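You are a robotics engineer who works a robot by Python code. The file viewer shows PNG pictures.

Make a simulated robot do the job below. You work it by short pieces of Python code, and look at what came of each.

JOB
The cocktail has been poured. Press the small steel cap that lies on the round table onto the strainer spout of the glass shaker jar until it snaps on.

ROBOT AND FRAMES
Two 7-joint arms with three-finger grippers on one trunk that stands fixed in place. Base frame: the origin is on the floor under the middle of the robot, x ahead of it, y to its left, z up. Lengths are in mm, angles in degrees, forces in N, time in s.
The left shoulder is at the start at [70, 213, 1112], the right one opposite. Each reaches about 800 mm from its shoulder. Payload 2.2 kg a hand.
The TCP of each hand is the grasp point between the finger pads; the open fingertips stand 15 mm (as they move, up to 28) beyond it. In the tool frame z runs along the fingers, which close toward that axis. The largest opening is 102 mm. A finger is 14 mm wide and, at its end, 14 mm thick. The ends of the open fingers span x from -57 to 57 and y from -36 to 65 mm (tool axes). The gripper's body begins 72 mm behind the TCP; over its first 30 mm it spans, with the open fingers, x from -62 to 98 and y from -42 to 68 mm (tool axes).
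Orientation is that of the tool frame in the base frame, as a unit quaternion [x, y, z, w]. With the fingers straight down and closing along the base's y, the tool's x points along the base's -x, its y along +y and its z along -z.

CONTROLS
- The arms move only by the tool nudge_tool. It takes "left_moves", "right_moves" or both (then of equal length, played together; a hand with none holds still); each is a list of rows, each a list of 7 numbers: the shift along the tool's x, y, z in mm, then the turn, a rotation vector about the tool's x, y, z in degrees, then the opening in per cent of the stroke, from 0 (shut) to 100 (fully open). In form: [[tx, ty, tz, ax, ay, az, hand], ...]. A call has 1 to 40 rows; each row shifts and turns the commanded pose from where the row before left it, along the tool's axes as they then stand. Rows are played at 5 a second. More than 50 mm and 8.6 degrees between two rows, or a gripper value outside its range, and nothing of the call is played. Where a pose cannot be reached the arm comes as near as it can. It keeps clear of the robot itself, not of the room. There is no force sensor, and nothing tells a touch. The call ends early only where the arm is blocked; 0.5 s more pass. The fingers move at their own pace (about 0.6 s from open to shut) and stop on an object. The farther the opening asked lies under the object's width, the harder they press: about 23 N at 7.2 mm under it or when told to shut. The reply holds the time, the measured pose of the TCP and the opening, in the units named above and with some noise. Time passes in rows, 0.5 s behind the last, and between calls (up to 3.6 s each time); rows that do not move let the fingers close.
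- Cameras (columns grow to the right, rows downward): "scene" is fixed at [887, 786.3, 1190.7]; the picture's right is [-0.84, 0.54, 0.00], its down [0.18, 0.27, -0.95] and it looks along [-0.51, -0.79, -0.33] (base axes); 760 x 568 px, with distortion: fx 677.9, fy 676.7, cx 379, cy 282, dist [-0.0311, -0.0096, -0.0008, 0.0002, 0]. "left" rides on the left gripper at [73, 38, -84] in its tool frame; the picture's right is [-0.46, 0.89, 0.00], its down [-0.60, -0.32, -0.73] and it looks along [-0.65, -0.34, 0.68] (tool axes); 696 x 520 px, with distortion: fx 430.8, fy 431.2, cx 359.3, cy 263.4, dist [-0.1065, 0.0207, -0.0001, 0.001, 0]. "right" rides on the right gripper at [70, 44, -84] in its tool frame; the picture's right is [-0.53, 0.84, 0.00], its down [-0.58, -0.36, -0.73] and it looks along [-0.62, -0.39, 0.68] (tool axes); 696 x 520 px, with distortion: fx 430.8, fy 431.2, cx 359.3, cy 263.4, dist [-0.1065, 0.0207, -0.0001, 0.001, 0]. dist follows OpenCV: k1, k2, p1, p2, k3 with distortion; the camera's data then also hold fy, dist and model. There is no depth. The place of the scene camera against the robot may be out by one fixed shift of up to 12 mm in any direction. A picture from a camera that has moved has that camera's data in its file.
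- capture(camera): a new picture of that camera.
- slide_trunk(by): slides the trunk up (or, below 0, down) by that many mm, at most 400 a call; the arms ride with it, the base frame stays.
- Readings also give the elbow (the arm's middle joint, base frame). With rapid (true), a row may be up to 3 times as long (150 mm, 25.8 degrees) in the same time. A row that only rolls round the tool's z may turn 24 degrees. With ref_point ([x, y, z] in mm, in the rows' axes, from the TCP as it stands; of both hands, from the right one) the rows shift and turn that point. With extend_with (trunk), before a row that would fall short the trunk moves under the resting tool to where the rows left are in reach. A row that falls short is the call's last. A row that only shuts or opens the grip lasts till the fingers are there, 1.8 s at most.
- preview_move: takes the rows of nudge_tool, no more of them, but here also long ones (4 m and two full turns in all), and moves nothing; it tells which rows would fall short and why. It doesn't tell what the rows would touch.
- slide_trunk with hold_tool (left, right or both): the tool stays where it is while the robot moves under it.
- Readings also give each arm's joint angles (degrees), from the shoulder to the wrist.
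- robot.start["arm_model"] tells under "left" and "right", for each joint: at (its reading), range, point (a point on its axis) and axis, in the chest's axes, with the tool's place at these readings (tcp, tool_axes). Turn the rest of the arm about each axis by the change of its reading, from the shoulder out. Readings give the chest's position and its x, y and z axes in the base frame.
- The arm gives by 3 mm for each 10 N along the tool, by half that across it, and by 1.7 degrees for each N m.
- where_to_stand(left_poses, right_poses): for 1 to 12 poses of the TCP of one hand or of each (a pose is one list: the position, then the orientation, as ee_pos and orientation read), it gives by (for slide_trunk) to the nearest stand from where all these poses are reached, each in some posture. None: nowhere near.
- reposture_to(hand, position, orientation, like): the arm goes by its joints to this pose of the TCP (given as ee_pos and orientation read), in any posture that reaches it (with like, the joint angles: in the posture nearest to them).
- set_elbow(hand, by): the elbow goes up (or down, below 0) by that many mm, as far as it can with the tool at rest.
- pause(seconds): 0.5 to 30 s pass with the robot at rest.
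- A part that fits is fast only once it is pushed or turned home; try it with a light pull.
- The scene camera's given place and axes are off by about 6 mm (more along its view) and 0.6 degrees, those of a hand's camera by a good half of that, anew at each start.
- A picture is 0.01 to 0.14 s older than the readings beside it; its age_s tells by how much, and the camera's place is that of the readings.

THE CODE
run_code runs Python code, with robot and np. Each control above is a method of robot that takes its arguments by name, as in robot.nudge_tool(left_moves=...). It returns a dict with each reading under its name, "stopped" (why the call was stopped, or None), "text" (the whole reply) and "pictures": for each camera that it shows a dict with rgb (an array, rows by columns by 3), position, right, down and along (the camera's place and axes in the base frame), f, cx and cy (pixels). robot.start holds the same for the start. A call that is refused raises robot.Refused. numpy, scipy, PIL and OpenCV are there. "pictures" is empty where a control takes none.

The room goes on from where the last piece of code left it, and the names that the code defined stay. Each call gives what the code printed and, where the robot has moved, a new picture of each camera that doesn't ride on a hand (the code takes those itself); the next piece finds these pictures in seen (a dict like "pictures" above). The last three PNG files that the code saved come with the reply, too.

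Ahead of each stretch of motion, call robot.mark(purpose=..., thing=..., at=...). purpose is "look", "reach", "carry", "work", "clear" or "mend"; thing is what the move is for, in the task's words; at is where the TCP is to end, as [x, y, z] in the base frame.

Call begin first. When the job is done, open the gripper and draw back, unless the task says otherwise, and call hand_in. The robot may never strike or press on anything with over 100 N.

Request:
begin()

```text
The code runs in /workdir/runs/start0.
t: 0.0
left_ee_pos: [390.3, 343.3, 1171.7]
left_orientation: [0.001, 1.0, 0.0, 0.0]
left_finger_gap: 99.9
left_joint angles: [-10.0, 132.1, 29.7, 93.7, 133.0, -99.7, 22.7]
left_elbow: [130.9, 426.2, 1319.4]
right_ee_pos: [475.8, -41.0, 1141.8]
right_orientation: [0.001, 1.0, 0.001, 0.001]
right_finger_gap: 99.5
right_joint angles: [115.0, 14.1, -80.0, 72.4, -70.4, 111.6, -115.8]
right_elbow: [339.7, -260.5, 1242.0]
trunk travel left (down, up): [-650.0, 290.0]
chest position: [0.4, 0.6, 1112.6]
chest axes: [[1.0, 0.0, 0.0], [0.0, 1.0, 0.0], [0.0, 0.0, 1.0]]
at 0 s; pictures: scene
```

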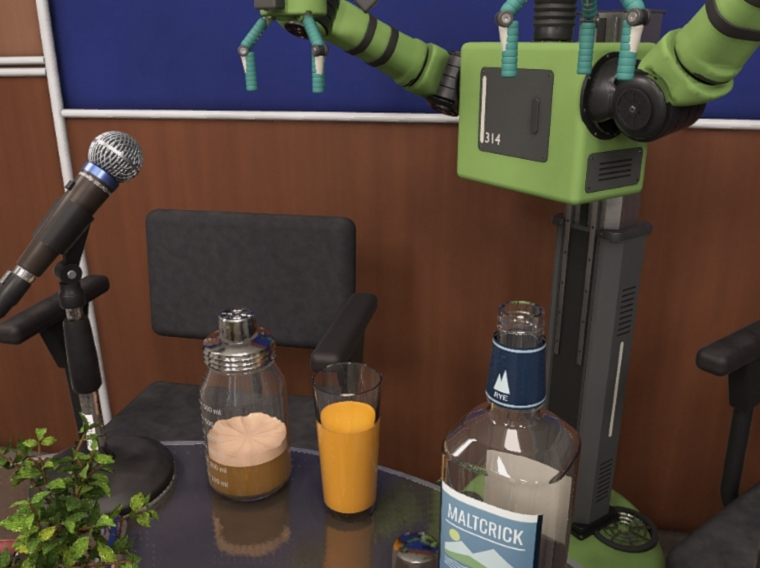

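```python
from PIL import Image
import cv2, json
print(robot.start.keys())
print(robot.start['arm_model'])
P={}
for c in ['scene','left','right']:
    r=robot.capture(camera=c)
    p=r['pictures'][c]; P[c]=p
    print(c,{k:v for k,v in p.items() if k!='rgb'})
    im=Image.fromarray(p['rgb'])
    im.resize((im.width*2,im.height*2),Image.LANCZOS).save(f'{c}0.png')
print(r['text'])
```

```text
dict_keys(['stopped', 'text', 't', 'left_ee_pos', 'left_orientation', 'left_finger_gap', 'left_joint angles', 'left_elbow', 'right_ee_pos', 'right_orientation', 'right_finger_gap', 'right_joint angles', 'right_elbow', 'trunk travel left (down, up)', 'chest position', 'chest axes', 'pictures', 'arm_model'])
{'left': {'at': [-10.02, 132.12, 29.74, 93.66, 133.02, -99.69, 22.66], 'range': [[-66.0, 170.0], [-23.0, 147.0], [-147.0, 147.0], [2.0, 144.0], [-164.0, 164.0], [-115.0, 115.0], [-172.0, 172.0]], 'point': [[70.0, 146.2, 0.0], [70.0, 213.3, 0.0], [80.6, 280.4, 59.8], [131.6, 427.4, 205.3], [217.7, 414.3, 239.6], [389.9, 342.5, 271.5], [390.0, 342.5, 216.5]], 'axis': [[0.0, -1.0, 0.0], [0.9847, 0.0, -0.1741], [-0.1167, -0.7417, -0.6605], [0.3764, 0.5824, -0.7205], [-0.9098, 0.3793, -0.1686], [-0.3848, -0.923, -0.0001], [-0.0004, 0.0001, 1.0]], 'slides': [False, False, False, False, False, False, False], 'tcp': [390.0, 342.5, 58.0], 'tool_axes': [[-1.0, -0.0004, -0.0004], [-0.0004, 1.0, -0.0001], [0.0004, -0.0001, -1.0]]}, 'right': {'at': [114.97, 14.15, -80.04, 72.36, -70.4, 111.63, -115.79], 'range': [[-66.0, 170.0], [-23.0, 147.0], [-147.0, 147.0], [2.0, 144.0], [-164.0, 164.0], [-115.0, 115.0], [-172.0, 172.0]], 'point': [[70.0, -146.2, 0.0], [70.0, -213.3, 0.0], [149.5, -235.4, 37.0], [339.3, -259.6, 130.9], [398.1, -200.1, 172.8], [474.8, -41.8, 242.9], [474.8, -41.7, 187.9]], 'axis':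 [[0.0, -1.0, 0.0], [0.4222, 0.0, -0.9065], [0.879, -0.2444, 0.4094], [-0.4542, -0.1677, 0.875], [0.4047, 0.8361, 0.3703], [-0.9001, 0.4358, -0.0003], [0.001, 0.0015, -1.0]], 'slides': [False, False, False, False, False, False, False], 'tcp': [475.0, -41.5, 29.4], 'tool_axes': [[-1.0, 0.0007, -0.001], [0.0007, 1.0, 0.0015], [0.001, 0.0015, -1.0]]}}
scene {'position': array([ 887. ,  786.3, 1190.7]), 'right': array([-0.8391,  0.5439,  0.    ]), 'down': array([ 0.1773,  0.2736, -0.9454]), 'along': array([-0.5142, -0.7933, -0.326 ]), 'f': 677.9, 'cx': 379.0, 'cy': 282.0, 'fy': 676.7, 'dist': array([-0.0311, -0.0096, -0.0008,  0.0002,  0.    ]), 'model': 'radial', 'age_s': 0.031}
left {'position': array([ 316.9,  380. , 1253.1]), 'right': array([ 4.635e-01,  8.861e-01, -8.000e-04]), 'down': array([ 0.6046, -0.3155,  0.7314]), 'along': array([ 0.6478, -0.3394, -0.6819]), 'f': 430.8, 'cx': 359.3, 'cy': 263.4, 'fy': 431.2, 'dist': array([-1.065e-01,  2.070e-02, -1.000e-04,  1.000e-03,  0.000e+00]), 'model': 'radial', 'age_s': 0.042}
right {'position': array([ 406.3,    3. , 1225.3]), 'right': array([5.346e-01, 8.451e-01, 4.000e-04]), 'down': array([ 0.577 , -0.3654,  0.7304]), 'along': array([ 0.6175, -0.3902, -0.6829]), 'f': 430.8, 'cx': 359.3, 'cy': 263.4, 'fy': 431.2, 'dist': array([-1.065e-01,  2.070e-02, -1.000e-04,  1.000e-03,  0.000e+00]), 'model': 'radial', 'age_s': 0.037}
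taken
at 0 s; pictures: scene0.png, left0.png, right0.png
```

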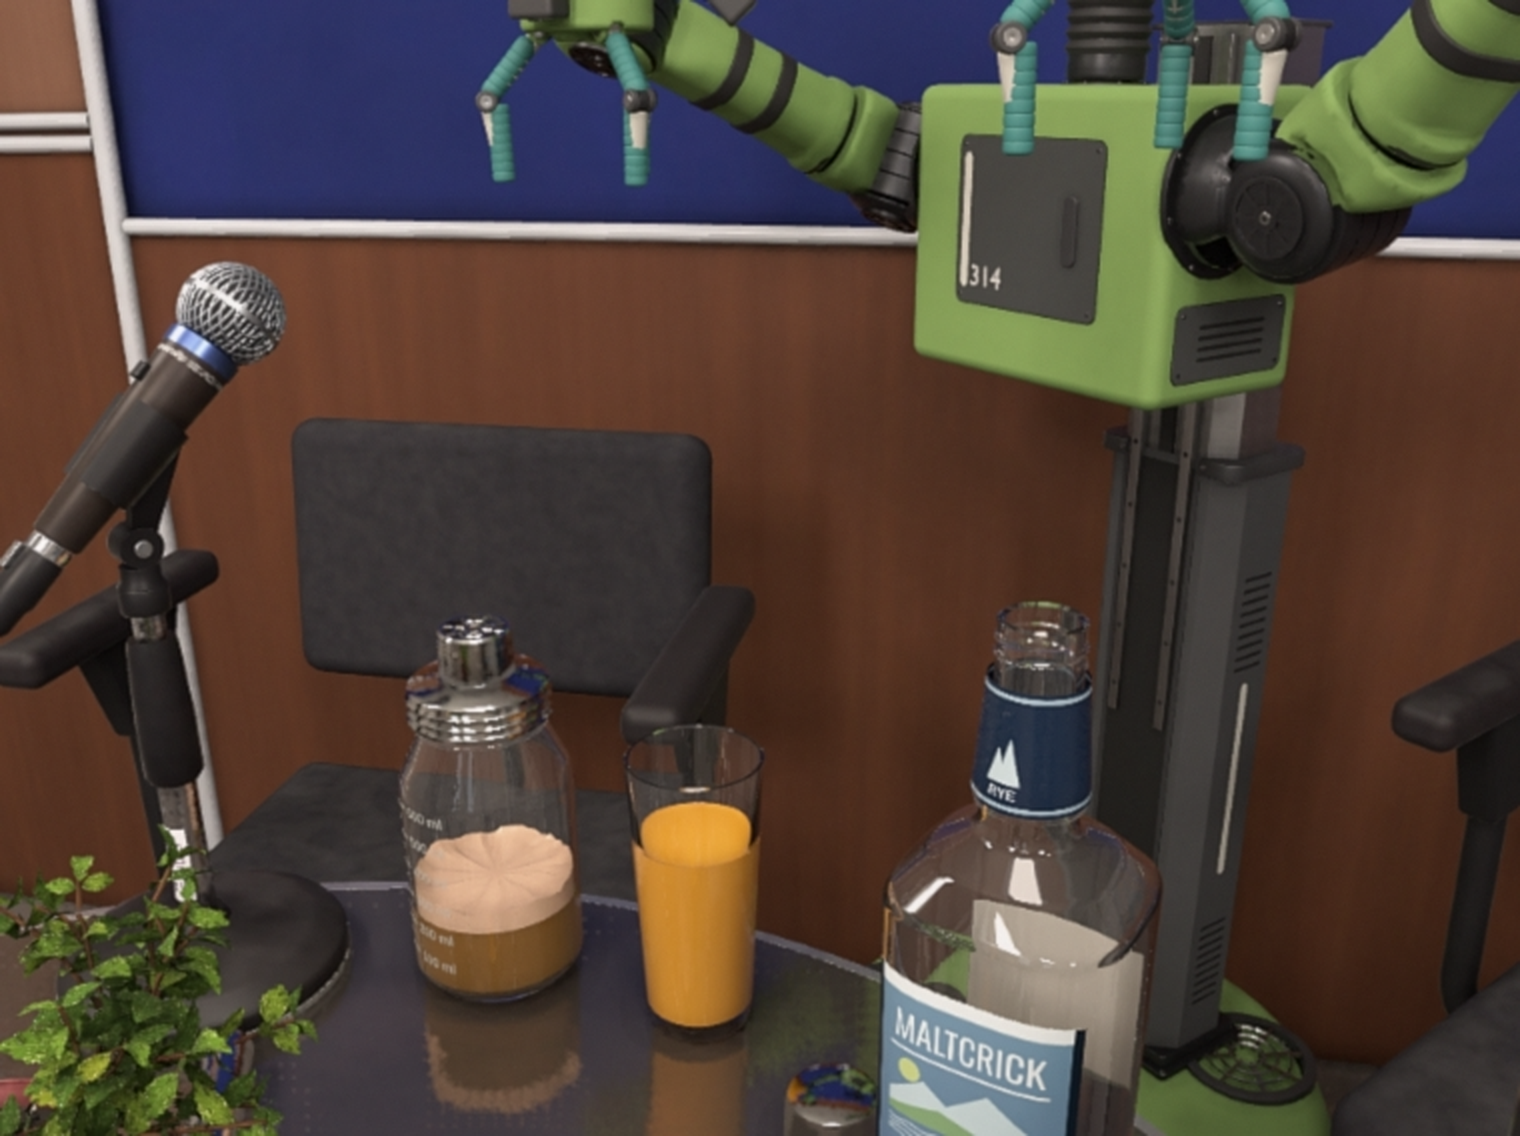

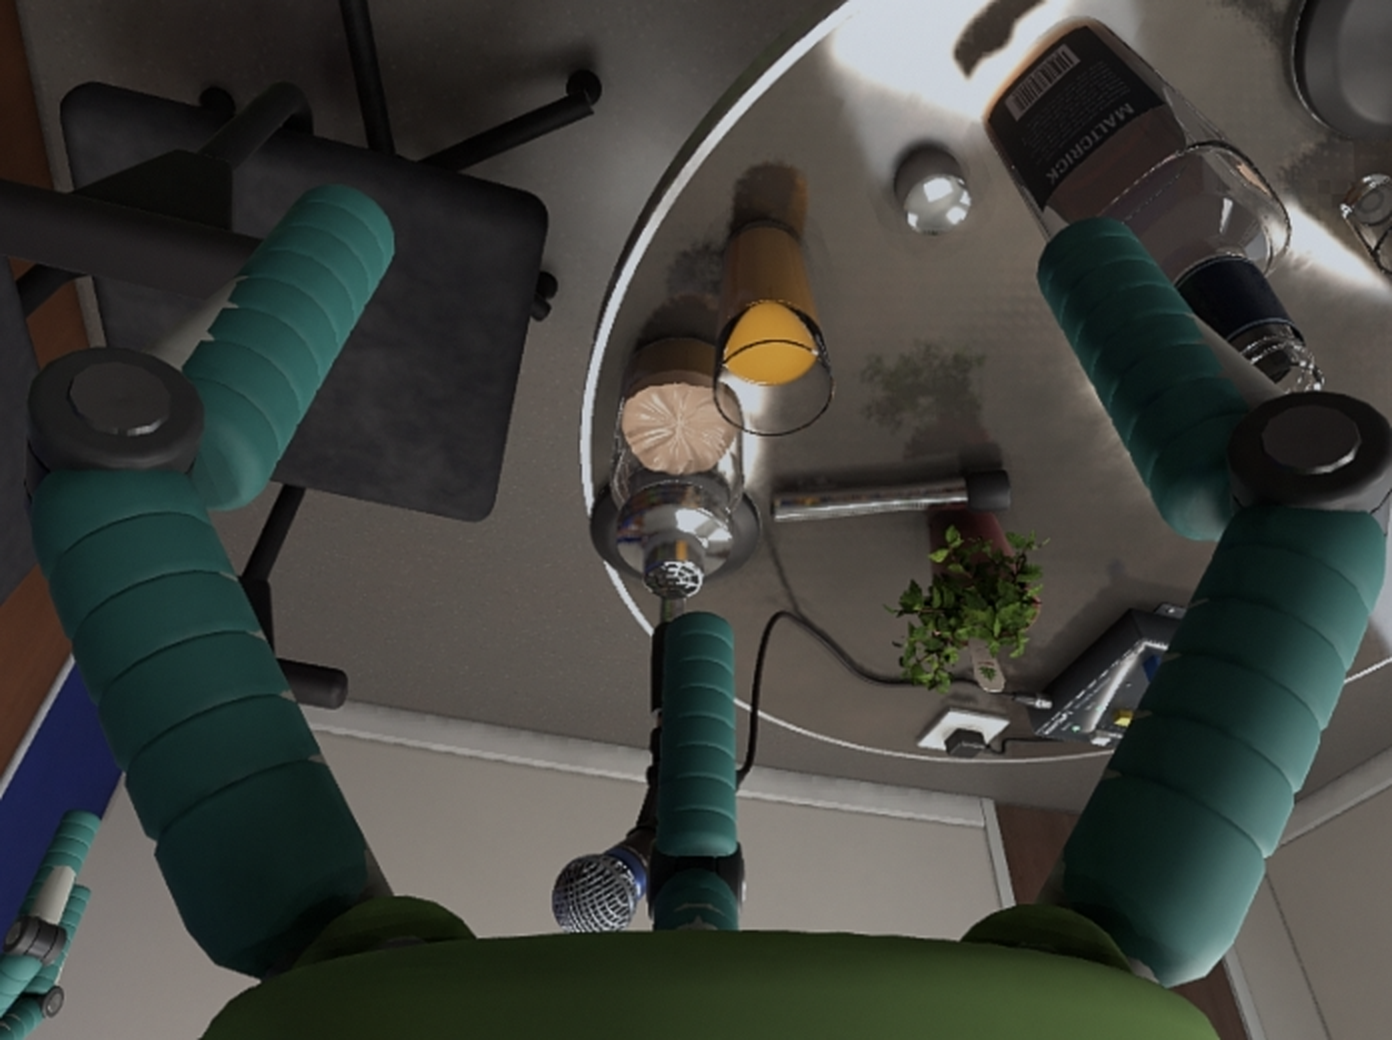

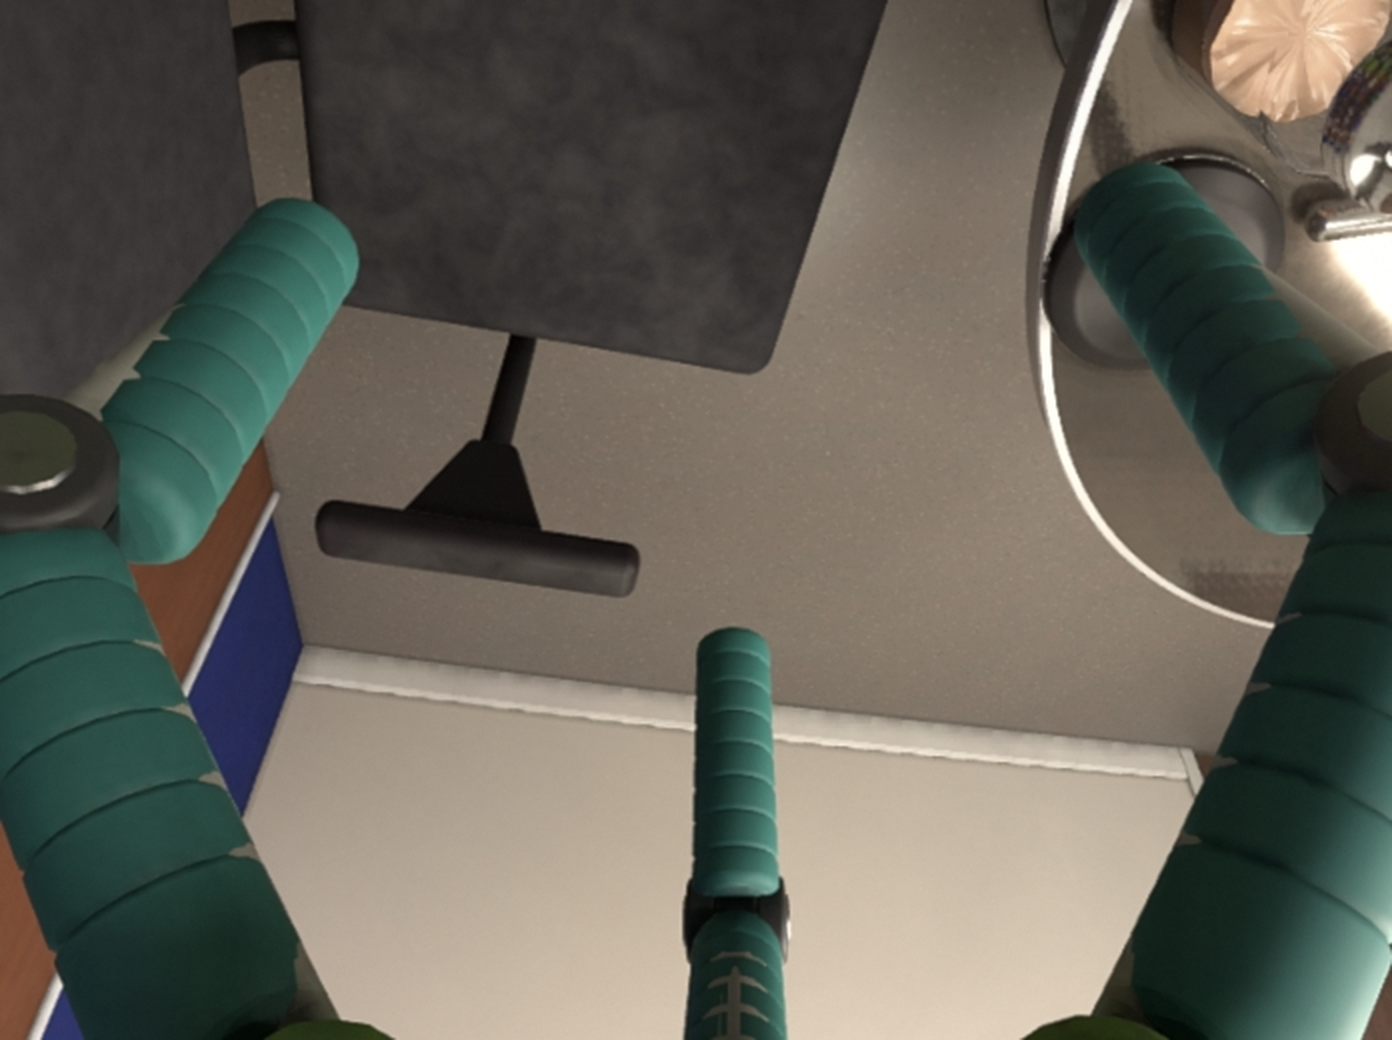

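```python
from scipy.spatial.transform import Rotation as Rot
from scipy.optimize import least_squares
from PIL import ImageDraw
def K(p): return np.array([[p['f'],0,p['cx']],[0,p['fy'],p['cy']],[0,0,1.]])
def Rm(p):
    R=np.array([p['right'],p['down'],p['along']],float)
    u,s,vt=np.linalg.svd(R); return u@vt
def ray(p,u,v):
    n=cv2.undistortPointsIter(np.array([[[u,v]]],float),K(p),np.array(p['dist'],float),None,None,(3,100,1e-9))[0,0]
    d=Rm(p).T@np.array([n[0],n[1],1.]); return np.array(p['position'],float),d/np.linalg.norm(d)
def proj(p,X):
    X=np.atleast_2d(np.array(X,float))
    Xc=(X-p['position'])@Rm(p).T
    return cv2.projectPoints(Xc,np.zeros(3),np.zeros(3),K(p),np.array(p['dist'],float))[0][:,0]
def tri(obs):
    A=np.zeros((3,3));b=np.zeros(3);rs=[]
    for p,u,v in obs:
        o,d=ray(p,u,v);M=np.eye(3)-np.outer(d,d);A+=M;b+=M@o;rs.append((o,M))
    X=np.linalg.solve(A,b)
    return X,[np.linalg.norm(M@(X-o)) for o,M in rs]
def onz(p,u,v,z):
    o,d=ray(p,u,v); return o+d*(z-o[2])/d[2]
def crop(p,box,s,name,pts=None,gamma=1.0,grid=10):
    rgb=p['rgb'] if isinstance(p,dict) else p
    a=(255*(rgb/255.)**gamma).astype(np.uint8)
    im=Image.fromarray(a).crop(box).resize(((box[2]-box[0])*s,(box[3]-box[1])*s),Image.BICUBIC)
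    d=ImageDraw.Draw(im)
    if grid:
        for x in range((box[0]//grid+1)*grid,box[2],grid):
            X=(x-box[0]+.5)*s; d.line([X,0,X,8],fill=(255,255,0)); d.text((X+2,8),str(x),fill=(255,255,0))
        for y in range((box[1]//grid+1)*grid,box[3],grid):
            Y=(y-box[1]+.5)*s; d.line([0,Y,8,Y],fill=(255,255,0)); d.text((10,Y-5),str(y),fill=(255,255,0))
    if pts is not None:
        for q in pts:
            X=(q[0]-box[0]+.5)*s;Y=(q[1]-box[1]+.5)*s
            d.ellipse([X-1.2,Y-1.2,X+1.2,Y+1.2],fill=(255,0,0))
    if name: im.save(name)
    return im
def side(ims,name):
    W=sum(i.width for i in ims);H=max(i.height for i in ims)
    o=Image.new('RGB',(W,H));x=0
    for i in ims:o.paste(i,(x,0));x+=i.width
    o.save(name)
side([crop(P['scene'],(190,295,290,395),8,None),crop(P['scene'],(370,500,460,568),8,None)],'a.png')
side([crop(P['left'],(295,225,385,315),8,None,gamma=.7),crop(P['left'],(425,50,510,135),8,None,gamma=.7)],'b.png')
crop(P['left'],(270,0,696,400),3,'c.png',gamma=.7,grid=20)
```

```text
at 0 s; pictures: a.png, b.png, c.png
```

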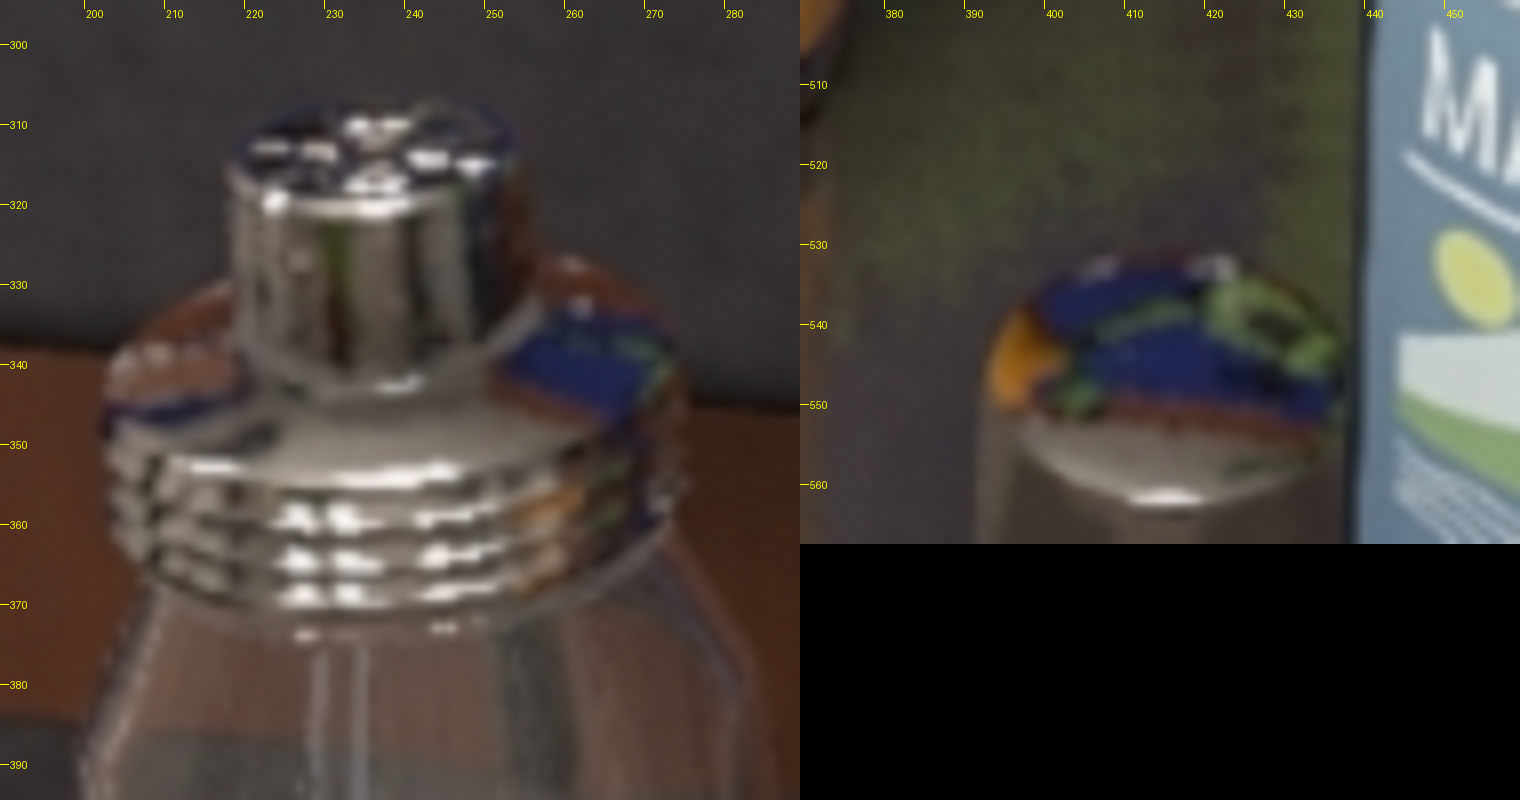

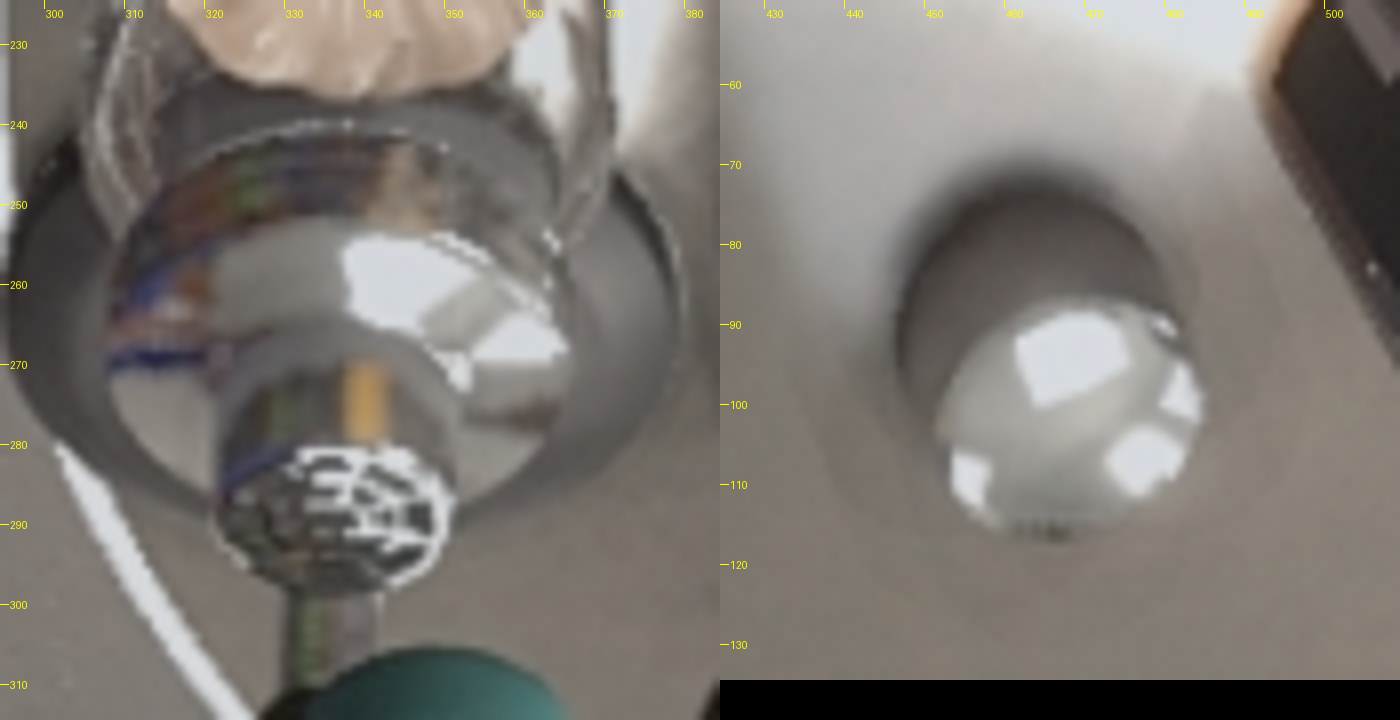

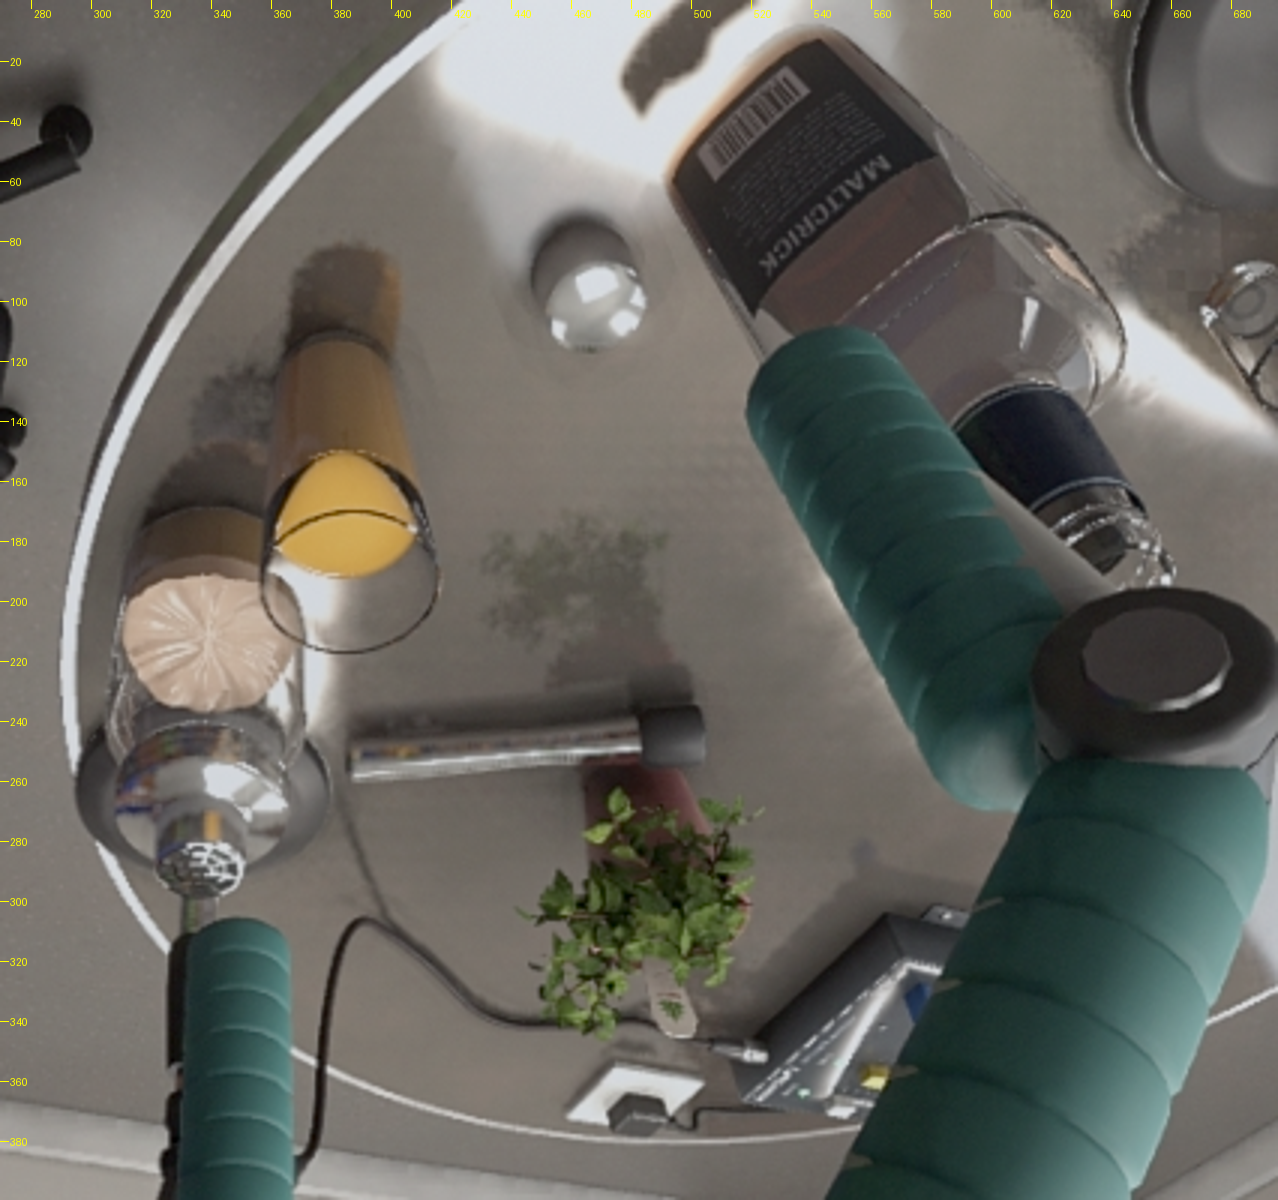

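```python
S,L,Rr=P['scene'],P['left'],P['right']
pts={'spout':[(S,236,313.5),(L,336,289.5)],
'cap':[(S,415,547),(L,468,102)],
'glassrim':[(S,347,379),(L,386.5,193.5)],
'foam':[(S,248.5,437),(L,339,212),(Rr,651,21)],
'bottletop':[(S,521,309),(L,640,186)],
'mic':[(S,115.5,156),(L,298,446)]}
for k,o in pts.items():
    X,e=tri(o); print(k,X.round(1),np.round(e,1))
for k,wS,wL in [('spout',36.5,29.5),('cap',46,34)]:
    X,e=tri(pts[k])
    print(k,'diam',wS*((X-S['position'])@S['along'])/S['f'],wL*((X-L['position'])@L['along'])/L['f'])
```

```text
spout [657.2 169.1 930.4] [5.4 5.4]
cap [588.8 385.2 764.5] [0.6 0.6]
glassrim [587.3 270.4 882.6] [2.8 2.8]
foam [655.9 173.8 791.2] [2.7 5.5 4. ]
bottletop [ 562.7  471.9 1018. ] [2.2 2.2]
mic [ 737.1   78.1 1081.3] [9.8 9.8]
spout diam 37.29374305334833 35.062820751798895
cap diam 41.424594033766745 40.05316321303885
at 0 s; pictures: none, as the robot has not moved
```

```python
crop(S,(290,285,620,568),4,'a.png',gamma=.7,grid=20)
crop(L,(430,0,696,220),5,'b.png',gamma=.6,grid=20)
crop(S,(220,0,760,140),3,'c.png',gamma=.7,grid=20)
```

```text
at 0 s; pictures: a.png, b.png, c.png
```

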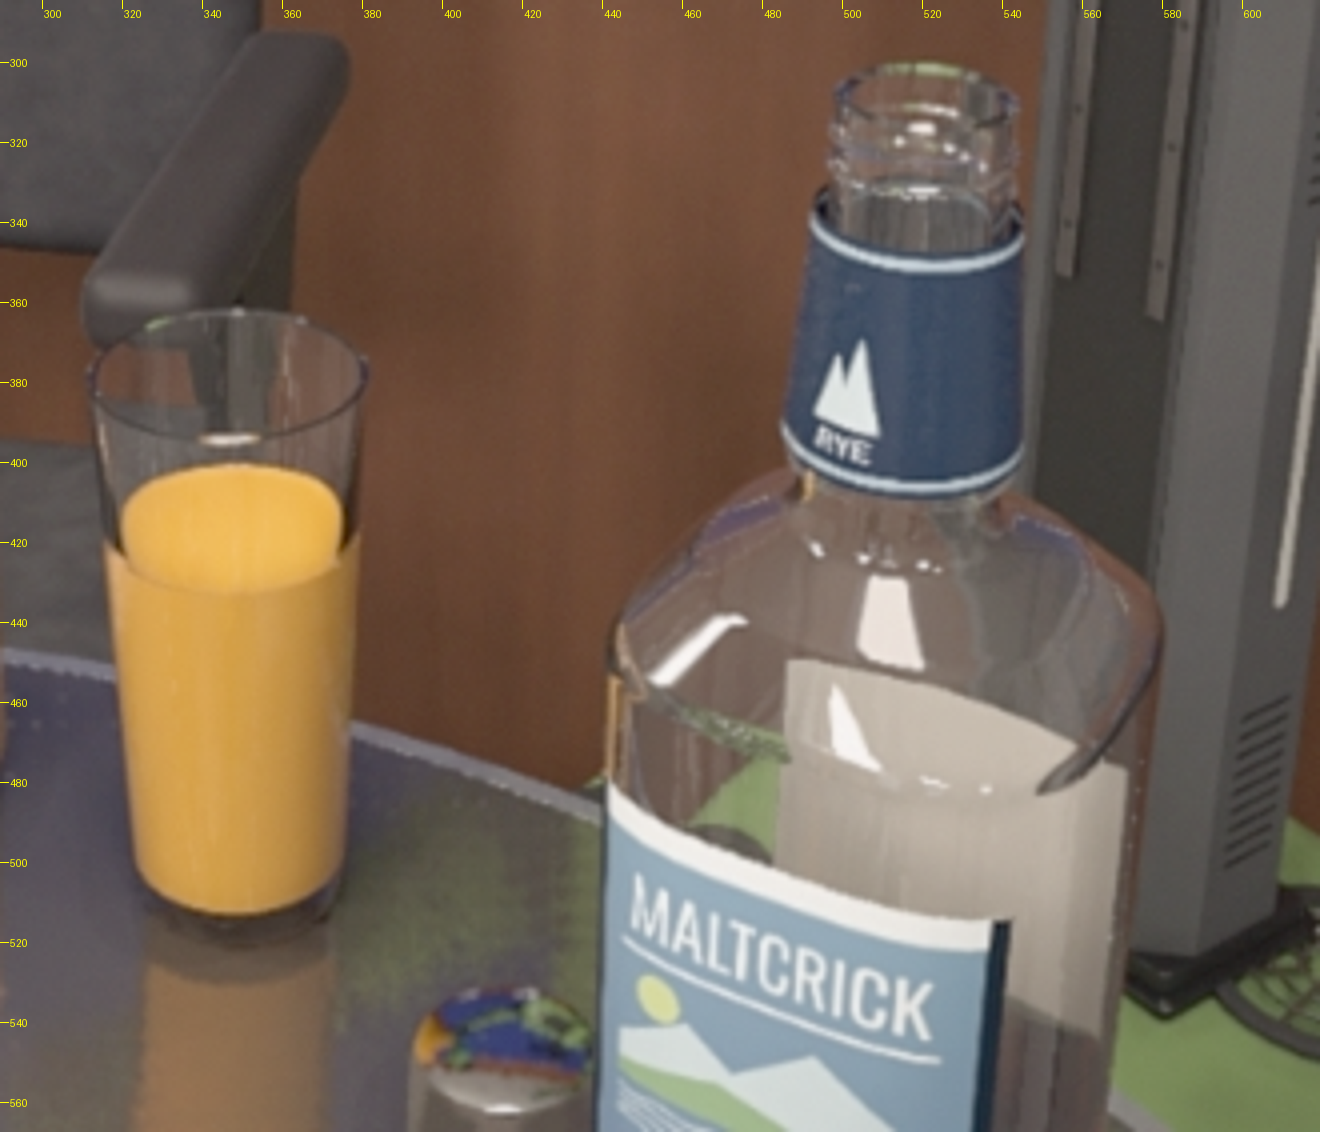

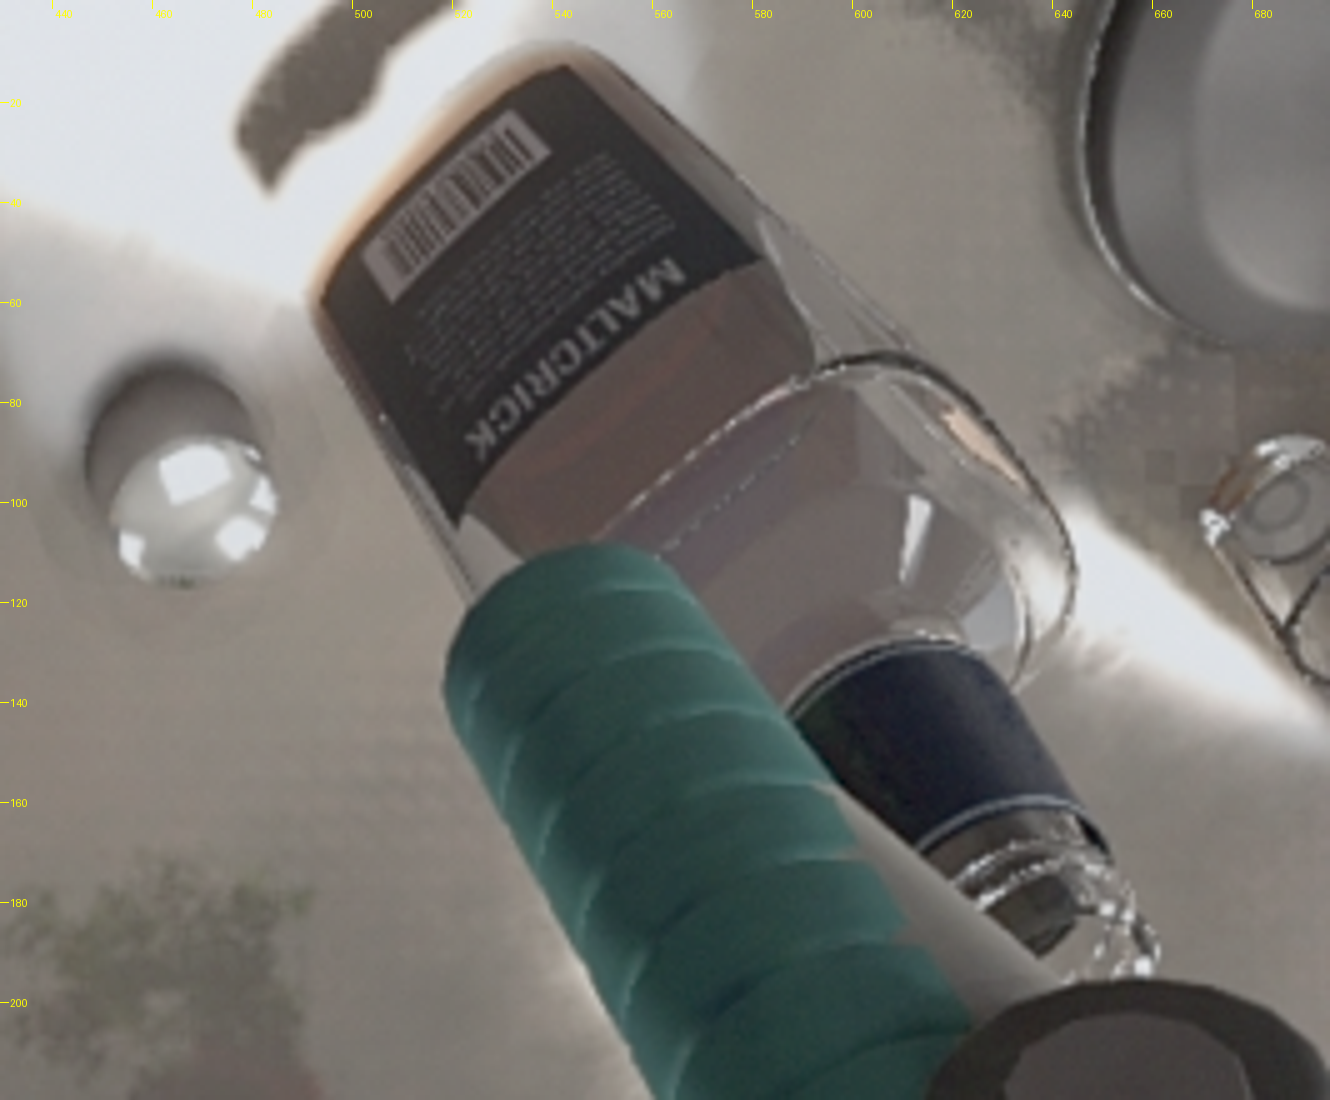

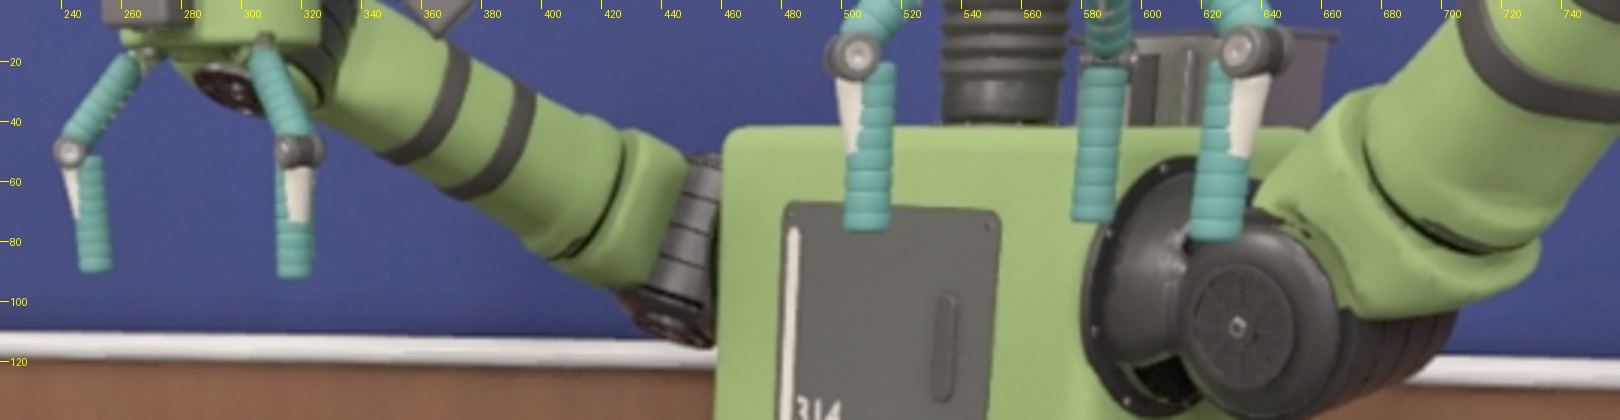

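```python
for k,o in {'bl1':[(S,486,449),(L,521,105)],'bl2':[(S,571,476),(L,582,52)],'glassbase':[(S,348,506),(L,381,127)]}.items():
    X,e=tri(o); print(k,X.round(1),np.round(e,1))
z=865
for uv in [(441,481),(538,515),(490,506)]: print('front label',onz(S,*uv,z).round(1))
for uv in [(493.5,60),(543,12.5),(516,32)]: print('back label bottom',onz(L,*uv,745).round(1))
for zz in (725,730,735,740): print(zz,'cap base',onz(L,462.5,89,zz).round(1))
for uv in [(550,106),(580,82),(605,70),(630,85),(644,110),(638,130)]: print('shoulder',onz(L,*uv,915).round(1))
def pose(r,h):
    return np.array(r[h+'_ee_pos'],float),Rot.from_quat(r[h+'_orientation'])
for h in ['left','right']:
    p,R=pose(robot.start,h)
    for a in (90,210,330):
        X=p+R.apply([57*np.cos(np.radians(a)),57*np.sin(np.radians(a)),15])
        print(h,a,X.round(1),proj(S,X).round(1))
print(robot.start['left_ee_pos'],robot.start['left_orientation'])
```

```text
bl1 [550.4 428.3 877.9] [0.8 0.8]
bl2 [522.3 491.2 878.3] [3.6 3.6]
glassbase [589.2 269.  733.7] [1.5 1.5]
front label [596.9 429.6 865. ]
front label [562.8 502.2 865. ]
front label [585.4 474.7 865. ]
back label bottom [562.4 428.8 745. ]
back label bottom [534.4 493.7 745. ]
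back label bottom [542.3 461.  745. ]
725 cap base [591.  384.4 725. ]
730 cap base [588.4 384.4 730. ]
735 cap base [585.8 384.3 735. ]
740 cap base [583.2 384.3 740. ]
shoulder [539.7 445.4 915. ]
shoulder [528.9 472.4 915. ]
shoulder [527.3 493.  915. ]
shoulder [549.7 511.2 915. ]
shoulder [579.4 521.3 915. ]
shoulder [598.2 515.1 915. ]
left 90 [ 390.4  400.3 1156.7] [[622.2  92.2]]
left 210 [ 439.6  314.7 1156.7] [[509.6  88.8]]
left 330 [ 340.9  314.9 1156.7] [[583.5  86.1]]
right 90 [ 475.9   16.  1126.9] [[319.6 103.1]]
right 210 [ 525.1  -69.6 1126.8] [[255.5 100.7]]
right 330 [ 426.4  -69.4 1126.6] [[322.  98.]]
[390.3, 343.3, 1171.7] [0.001, 1.0, 0.0, 0.0]
at 0 s; pictures: none, as the robot has not moved
```

```python
R0=Rot.from_quat([0,1,0,0])
def ori(yaw,tilt=0,tdir=0):
    # yaw about base z from the start orientation; wrist displaced toward base angle tdir by tilt
    a=np.radians(tdir); ax=np.array([-np.sin(a),np.cos(a),0])
    return Rot.from_rotvec(ax*np.radians(tilt))*Rot.from_euler('z',yaw,degrees=True)*R0
def P7(p,R): return [float(x) for x in p]+[float(x) for x in R.as_quat()]
for t in (0,3,5,8,10,12):
    r=robot.where_to_stand(left_poses=[P7([657,170,935],ori(-20,t,180))])
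    print(t,r['text'])
for t in (0,10):
    r=robot.where_to_stand(left_poses=[P7([589,385,765],ori(70,t,280))])
    print('cap',t,r['text'])
AM=robot.start['arm_model']['left']
def fk(q,chest):
    T=np.eye(4);pts=[]
    for i in range(7):
        a=np.array(AM['axis'][i]);a/=np.linalg.norm(a);c=np.array(AM['point'][i])
        pts.append(T[:3,:3]@c+T[:3,3]+chest)
        Ri=Rot.from_rotvec(a*np.radians(q[i]-AM['at'][i])).as_matrix()
        Ti=np.eye(4);Ti[:3,:3]=Ri;Ti[:3,3]=c-Ri@c;T=T@Ti
    return T[:3,:3]@np.array(AM['tcp'])+T[:3,3]+chest,Rot.from_matrix(T[:3,:3]@np.array(AM['tool_axes']).T),np.array(pts)
for q4 in (2,10,20,30,40,50):
    q=list(AM['at']);q[3]=q4
    _,_,pp=fk(q,np.zeros(3));print(q4,np.linalg.norm(pp[5]-pp[1]).round(1))
```

```text
0 by: None
3 by: None
5 by: None
8 by: None
10 by: 0.0
12 by: 0.0
cap 0 by: -100.0
cap 10 by: -100.0
2 580.9
10 582.8
20 581.1
30 575.1
40 564.7
50 550.0
at 0 s; pictures: scene
```

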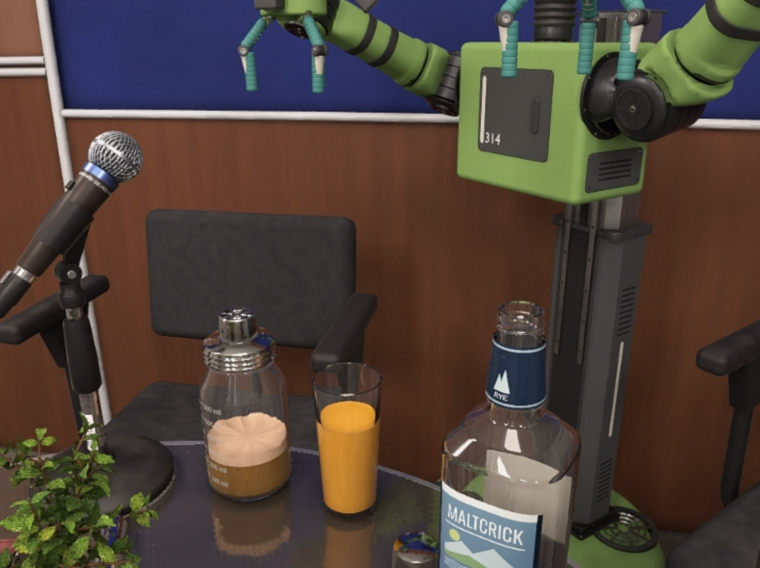

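```python
def rows_between(poses,grips):
    rows=[]
    for (p0,Ra),(p1,Rb),g in zip(poses[:-1],poses[1:],grips):
        rows.append([float(x) for x in Ra.inv().apply(p1-p0)]+[float(x) for x in np.degrees((Ra.inv()*Rb).as_rotvec())]+[float(g)])
    return rows
cur=(np.array([390.2,343.2,1171.2]),R0)
for t in (0,4,6,8,10,12,15):
    ps=[cur,(np.array([657,170,990.]),ori(-20,t,180)),(np.array([657,170,925.]),ori(-20,t,180))]
    r=robot.preview_move(left_moves=rows_between(ps,[100,100]))
    print(t,r['text'])
for t,td in ((10,280),(12,250),(15,250)):
    ps=[cur,(np.array([589,385,900.]),ori(td-210,t,td)),(np.array([589,385,765.]),ori(td-210,t,td))]
    r=robot.preview_move(left_moves=rows_between(ps,[100,100]))
    print('cap',t,td,r['text'])
print(r.keys())
```

```text
0 left hand would fall short: row 1, 2 (row 1: joint 1, 2 at its end (1 is at the shoulder); short by 131.0 mm and 7.0 degrees; no clear posture reaches the last pose from here; it does with the tool turned by [6.0, -14.0, 0.0] degrees about the base axes; with extend_with the robot looks for a place from which the rows are in reach)
4 left hand would fall short: row 1, 2 (row 1: joint 1, 2 at its end (1 is at the shoulder); short by 120.0 mm and 6.0 degrees; another posture of the arm reaches the last pose; with extend_with the robot looks for a place from which the rows are in reach)
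6 left hand would fall short: row 1, 2 (row 1: joint 1, 2 at its end (1 is at the shoulder); short by 114.0 mm and 6.0 degrees; another posture of the arm reaches the last pose; with extend_with the robot looks for a place from which the rows are in reach)
8 left hand would fall short: row 1, 2 (row 1: joint 1, 2 at its end (1 is at the shoulder); short by 108.0 mm and 6.0 degrees; another posture of the arm reaches the last pose; with extend_with the robot looks for a place from which the rows are in reach)
10 left hand would fall short: row 1, 2 (row 1: joint 1, 2 at its end (1 is at the shoulder); short by 101.0 mm and 6.0 degrees; another posture of the arm reaches the last pose; with extend_with the robot looks for a place from which the rows are in reach)
12 left hand would fall short: row 1, 2 (row 1: joint 1, 2 at its end (1 is at the shoulder); short by 92.0 mm and 6.0 degrees; another posture of the arm reaches the last pose; with extend_with the robot looks for a place from which the rows are in reach)
15 left hand would fall short: row 1, 2 (row 1: joint 1, 2 at its end (1 is at the shoulder); short by 83.0 mm and 5.0 degrees; another posture of the arm reaches the last pose; with extend_with the robot looks for a place from which the rows are in reach)
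cap 10 280 left hand would fall short: row 1, 2 (row 1: joint 1, 2 at its end (1 is at the shoulder); short by 10.0 mm and 2.0 degrees; another posture of the arm reaches the last pose; with extend_with the robot looks for a place from which the rows are in reach)
cap 12 250 left hand would fall short: row 2 (row 2: joint 1, 2 at its end (1 is at the shoulder); short by 102.0 mm and 0.0 degrees; another posture of the arm reaches the last pose; with extend_with the robot looks for a place from which the rows are in reach)
cap 15 250 left hand would fall short: row 2 (row 2: joint 1, 2 at its end (1 is at the shoulder); short by 102.0 mm and 0.0 degrees; another posture of the arm reaches the last pose; with extend_with the robot looks for a place from which the rows are in reach)
dict_keys(['stopped', 'text', 'left hand would fall short', 'pictures'])
at 0 s; pictures: scene
```

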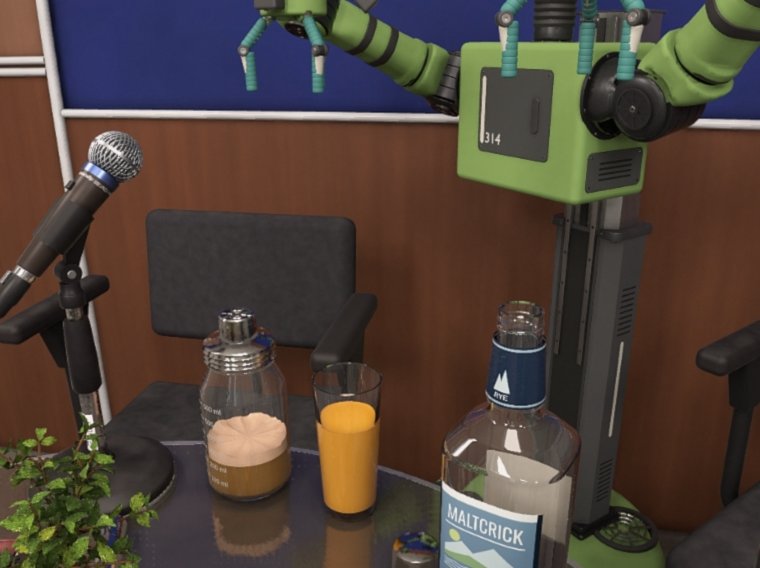

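```python
lo=np.array(AM['range'])[:,0];hi=np.array(AM['range'])[:,1]
chest=np.array([0,0,1112.6])
def ik(p,R,q0,chest=chest,w=0.02):
    q0=np.array(q0,float)
    def f(q):
        pp,RR,_=fk(q,chest)
        return np.r_[pp-p,np.degrees((R.inv()*RR).as_rotvec())*3,w*(q-q0)]
    s=least_squares(f,np.clip(q0,lo+1.1,hi-1.1),bounds=(lo+1,hi-1))
    return s.x,np.linalg.norm(s.fun[:6])
q_now=np.array(robot.start['left_joint angles'])
for seed in ([110,25,-60,70,60,-100,0],[110,25,60,70,-60,-100,0],[110,25,-80,70,-70,100,-100],[110,25,80,70,70,-100,0],[110,25,130,70,130,-100,0],[110,25,-130,70,130,-100,0]):
    print('seed',seed)
    q=seed
    for nm,p,R in [('look',[490,360,1110],ori(25,8,250)),('pre',[580,370,920],ori(70,10,280)),('cap',[589,385,760],ori(70,10,280)),('lift',[589,360,980],ori(50,10,260)),('spout',[657,170,945],ori(-20,10,190))]:
        q,e=ik(np.array(p,float),R,q)
        print('  ',nm,q.round(0),round(e,1),'elbow',fk(q,chest)[2][3].round(0))
```

```text
seed [110, 25, -60, 70, 60, -100, 0]
   look [ 118.   54.  -92.   82.   96. -114.   53.] 0.0 elbow [ 248.  439. 1207.]
   pre [ 96.  42. -99.  60.  88. -93.  88.] 0.0 elbow [ 313.  393. 1135.]
   cap [  79.   34. -100.   43.   86.  -75.   81.] 0.0 elbow [ 329.  360. 1055.]
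   lift [102.  41. -97.  61.  88. -97.  68.] 0.0 elbow [ 312.  389. 1161.]
   spout [ 96.  17. -93.  47.  89. -85.  10.] 0.0 elbow [ 365.  277. 1141.]
seed [110, 25, 60, 70, -60, -100, 0]
   look [  99.  -21.   62.   82.  -96. -114.  -41.] 0.0 elbow [ 355.  131. 1172.]
   pre [ 83. -15.  73.  60. -85. -95.  25.] 0.0 elbow [ 368.  164. 1087.]
   cap [ 71.  -6.  78.  43. -79. -78.  36.] 0.0 elbow [ 358.  209. 1017.]
   lift [ 89. -15.  71.  61. -86. -98.   5.] 0.0 elbow [ 368.  159. 1118.]
   spout [  79.  -22.   46.   47.  -52. -100.  -34.] 0.0 elbow [ 356.  119. 1076.]
seed [110, 25, -80, 70, -70, 100, -100]
   look [ 118.   54.  -92.   82.  -84.  114. -127.] 0.0 elbow [ 248.  439. 1207.]
   pre [ 96.  42. -99.  60. -93.  93. -92.] 0.0 elbow [ 313.  393. 1135.]
   cap [  79.   34. -100.   43.  -94.   75.  -99.] 0.0 elbow [ 329.  359. 1055.]
   lift [ 102.   41.  -97.   60.  -93.   97. -112.] 0.0 elbow [ 312.  389. 1161.]
   spout [  96.   17.  -93.   47.  -91.   85. -170.] 0.0 elbow [ 365.  276. 1141.]
seed [110, 25, 80, 70, 70, -100, 0]
   look [ 118.   54.  -92.   82.   96. -114.   53.] 0.0 elbow [ 248.  439. 1207.]
   pre [ 96.  42. -99.  60.  87. -93.  88.] 0.0 elbow [ 313.  393. 1135.]
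   cap [  79.   34. -100.   43.   86.  -75.   81.] 0.0 elbow [ 329.  360. 1055.]
   lift [102.  41. -97.  61.  87. -97.  68.] 0.0 elbow [ 312.  389. 1161.]
   spout [ 96.  17. -93.  47.  89. -85.  10.] 0.0 elbow [ 365.  277. 1141.]
seed [110, 25, 130, 70, 130, -100, 0]
   look [140. -17. 146.  80. 163. -66.  16.] 140.9 elbow [ 278.  141. 1320.]
   pre [116. -22. 146.  88. 163. -21.  91.] 120.0 elbow [ 338.  115. 1215.]
   cap [ 96. -15. 146.  77. 163. -10.  99.] 97.6 elbow [ 366.  149. 1119.]
   lift [121. -22. 146.  83. 163. -30.  67.] 125.9 elbow [ 328.  115. 1238.]
   spout [ 86. -21. 146.   3. 163. -83.   9.] 136.7 elbow [ 355.  120. 1071.]
seed [110, 25, -130, 70, 130, -100, 0]
   look [ 145.   46. -136.   82.  117.  -94.   47.] 0.0 elbow [ 215.  415. 1285.]
   pre [ 115.   33. -141.   60.  119.  -75.   84.] 0.0 elbow [ 318.  363. 1202.]
   cap [  91.   28. -140.   43.  120.  -62.   78.] 0.0 elbow [ 345.  339. 1095.]
   lift [ 120.   33. -138.   61.  117.  -80.   65.] 0.0 elbow [ 308.  363. 1226.]
   spout [ 107.   14. -124.   47.  117.  -73.    7.] 0.0 elbow [ 360.  262. 1185.]
at 0 s; pictures: none, as the robot has not moved
```

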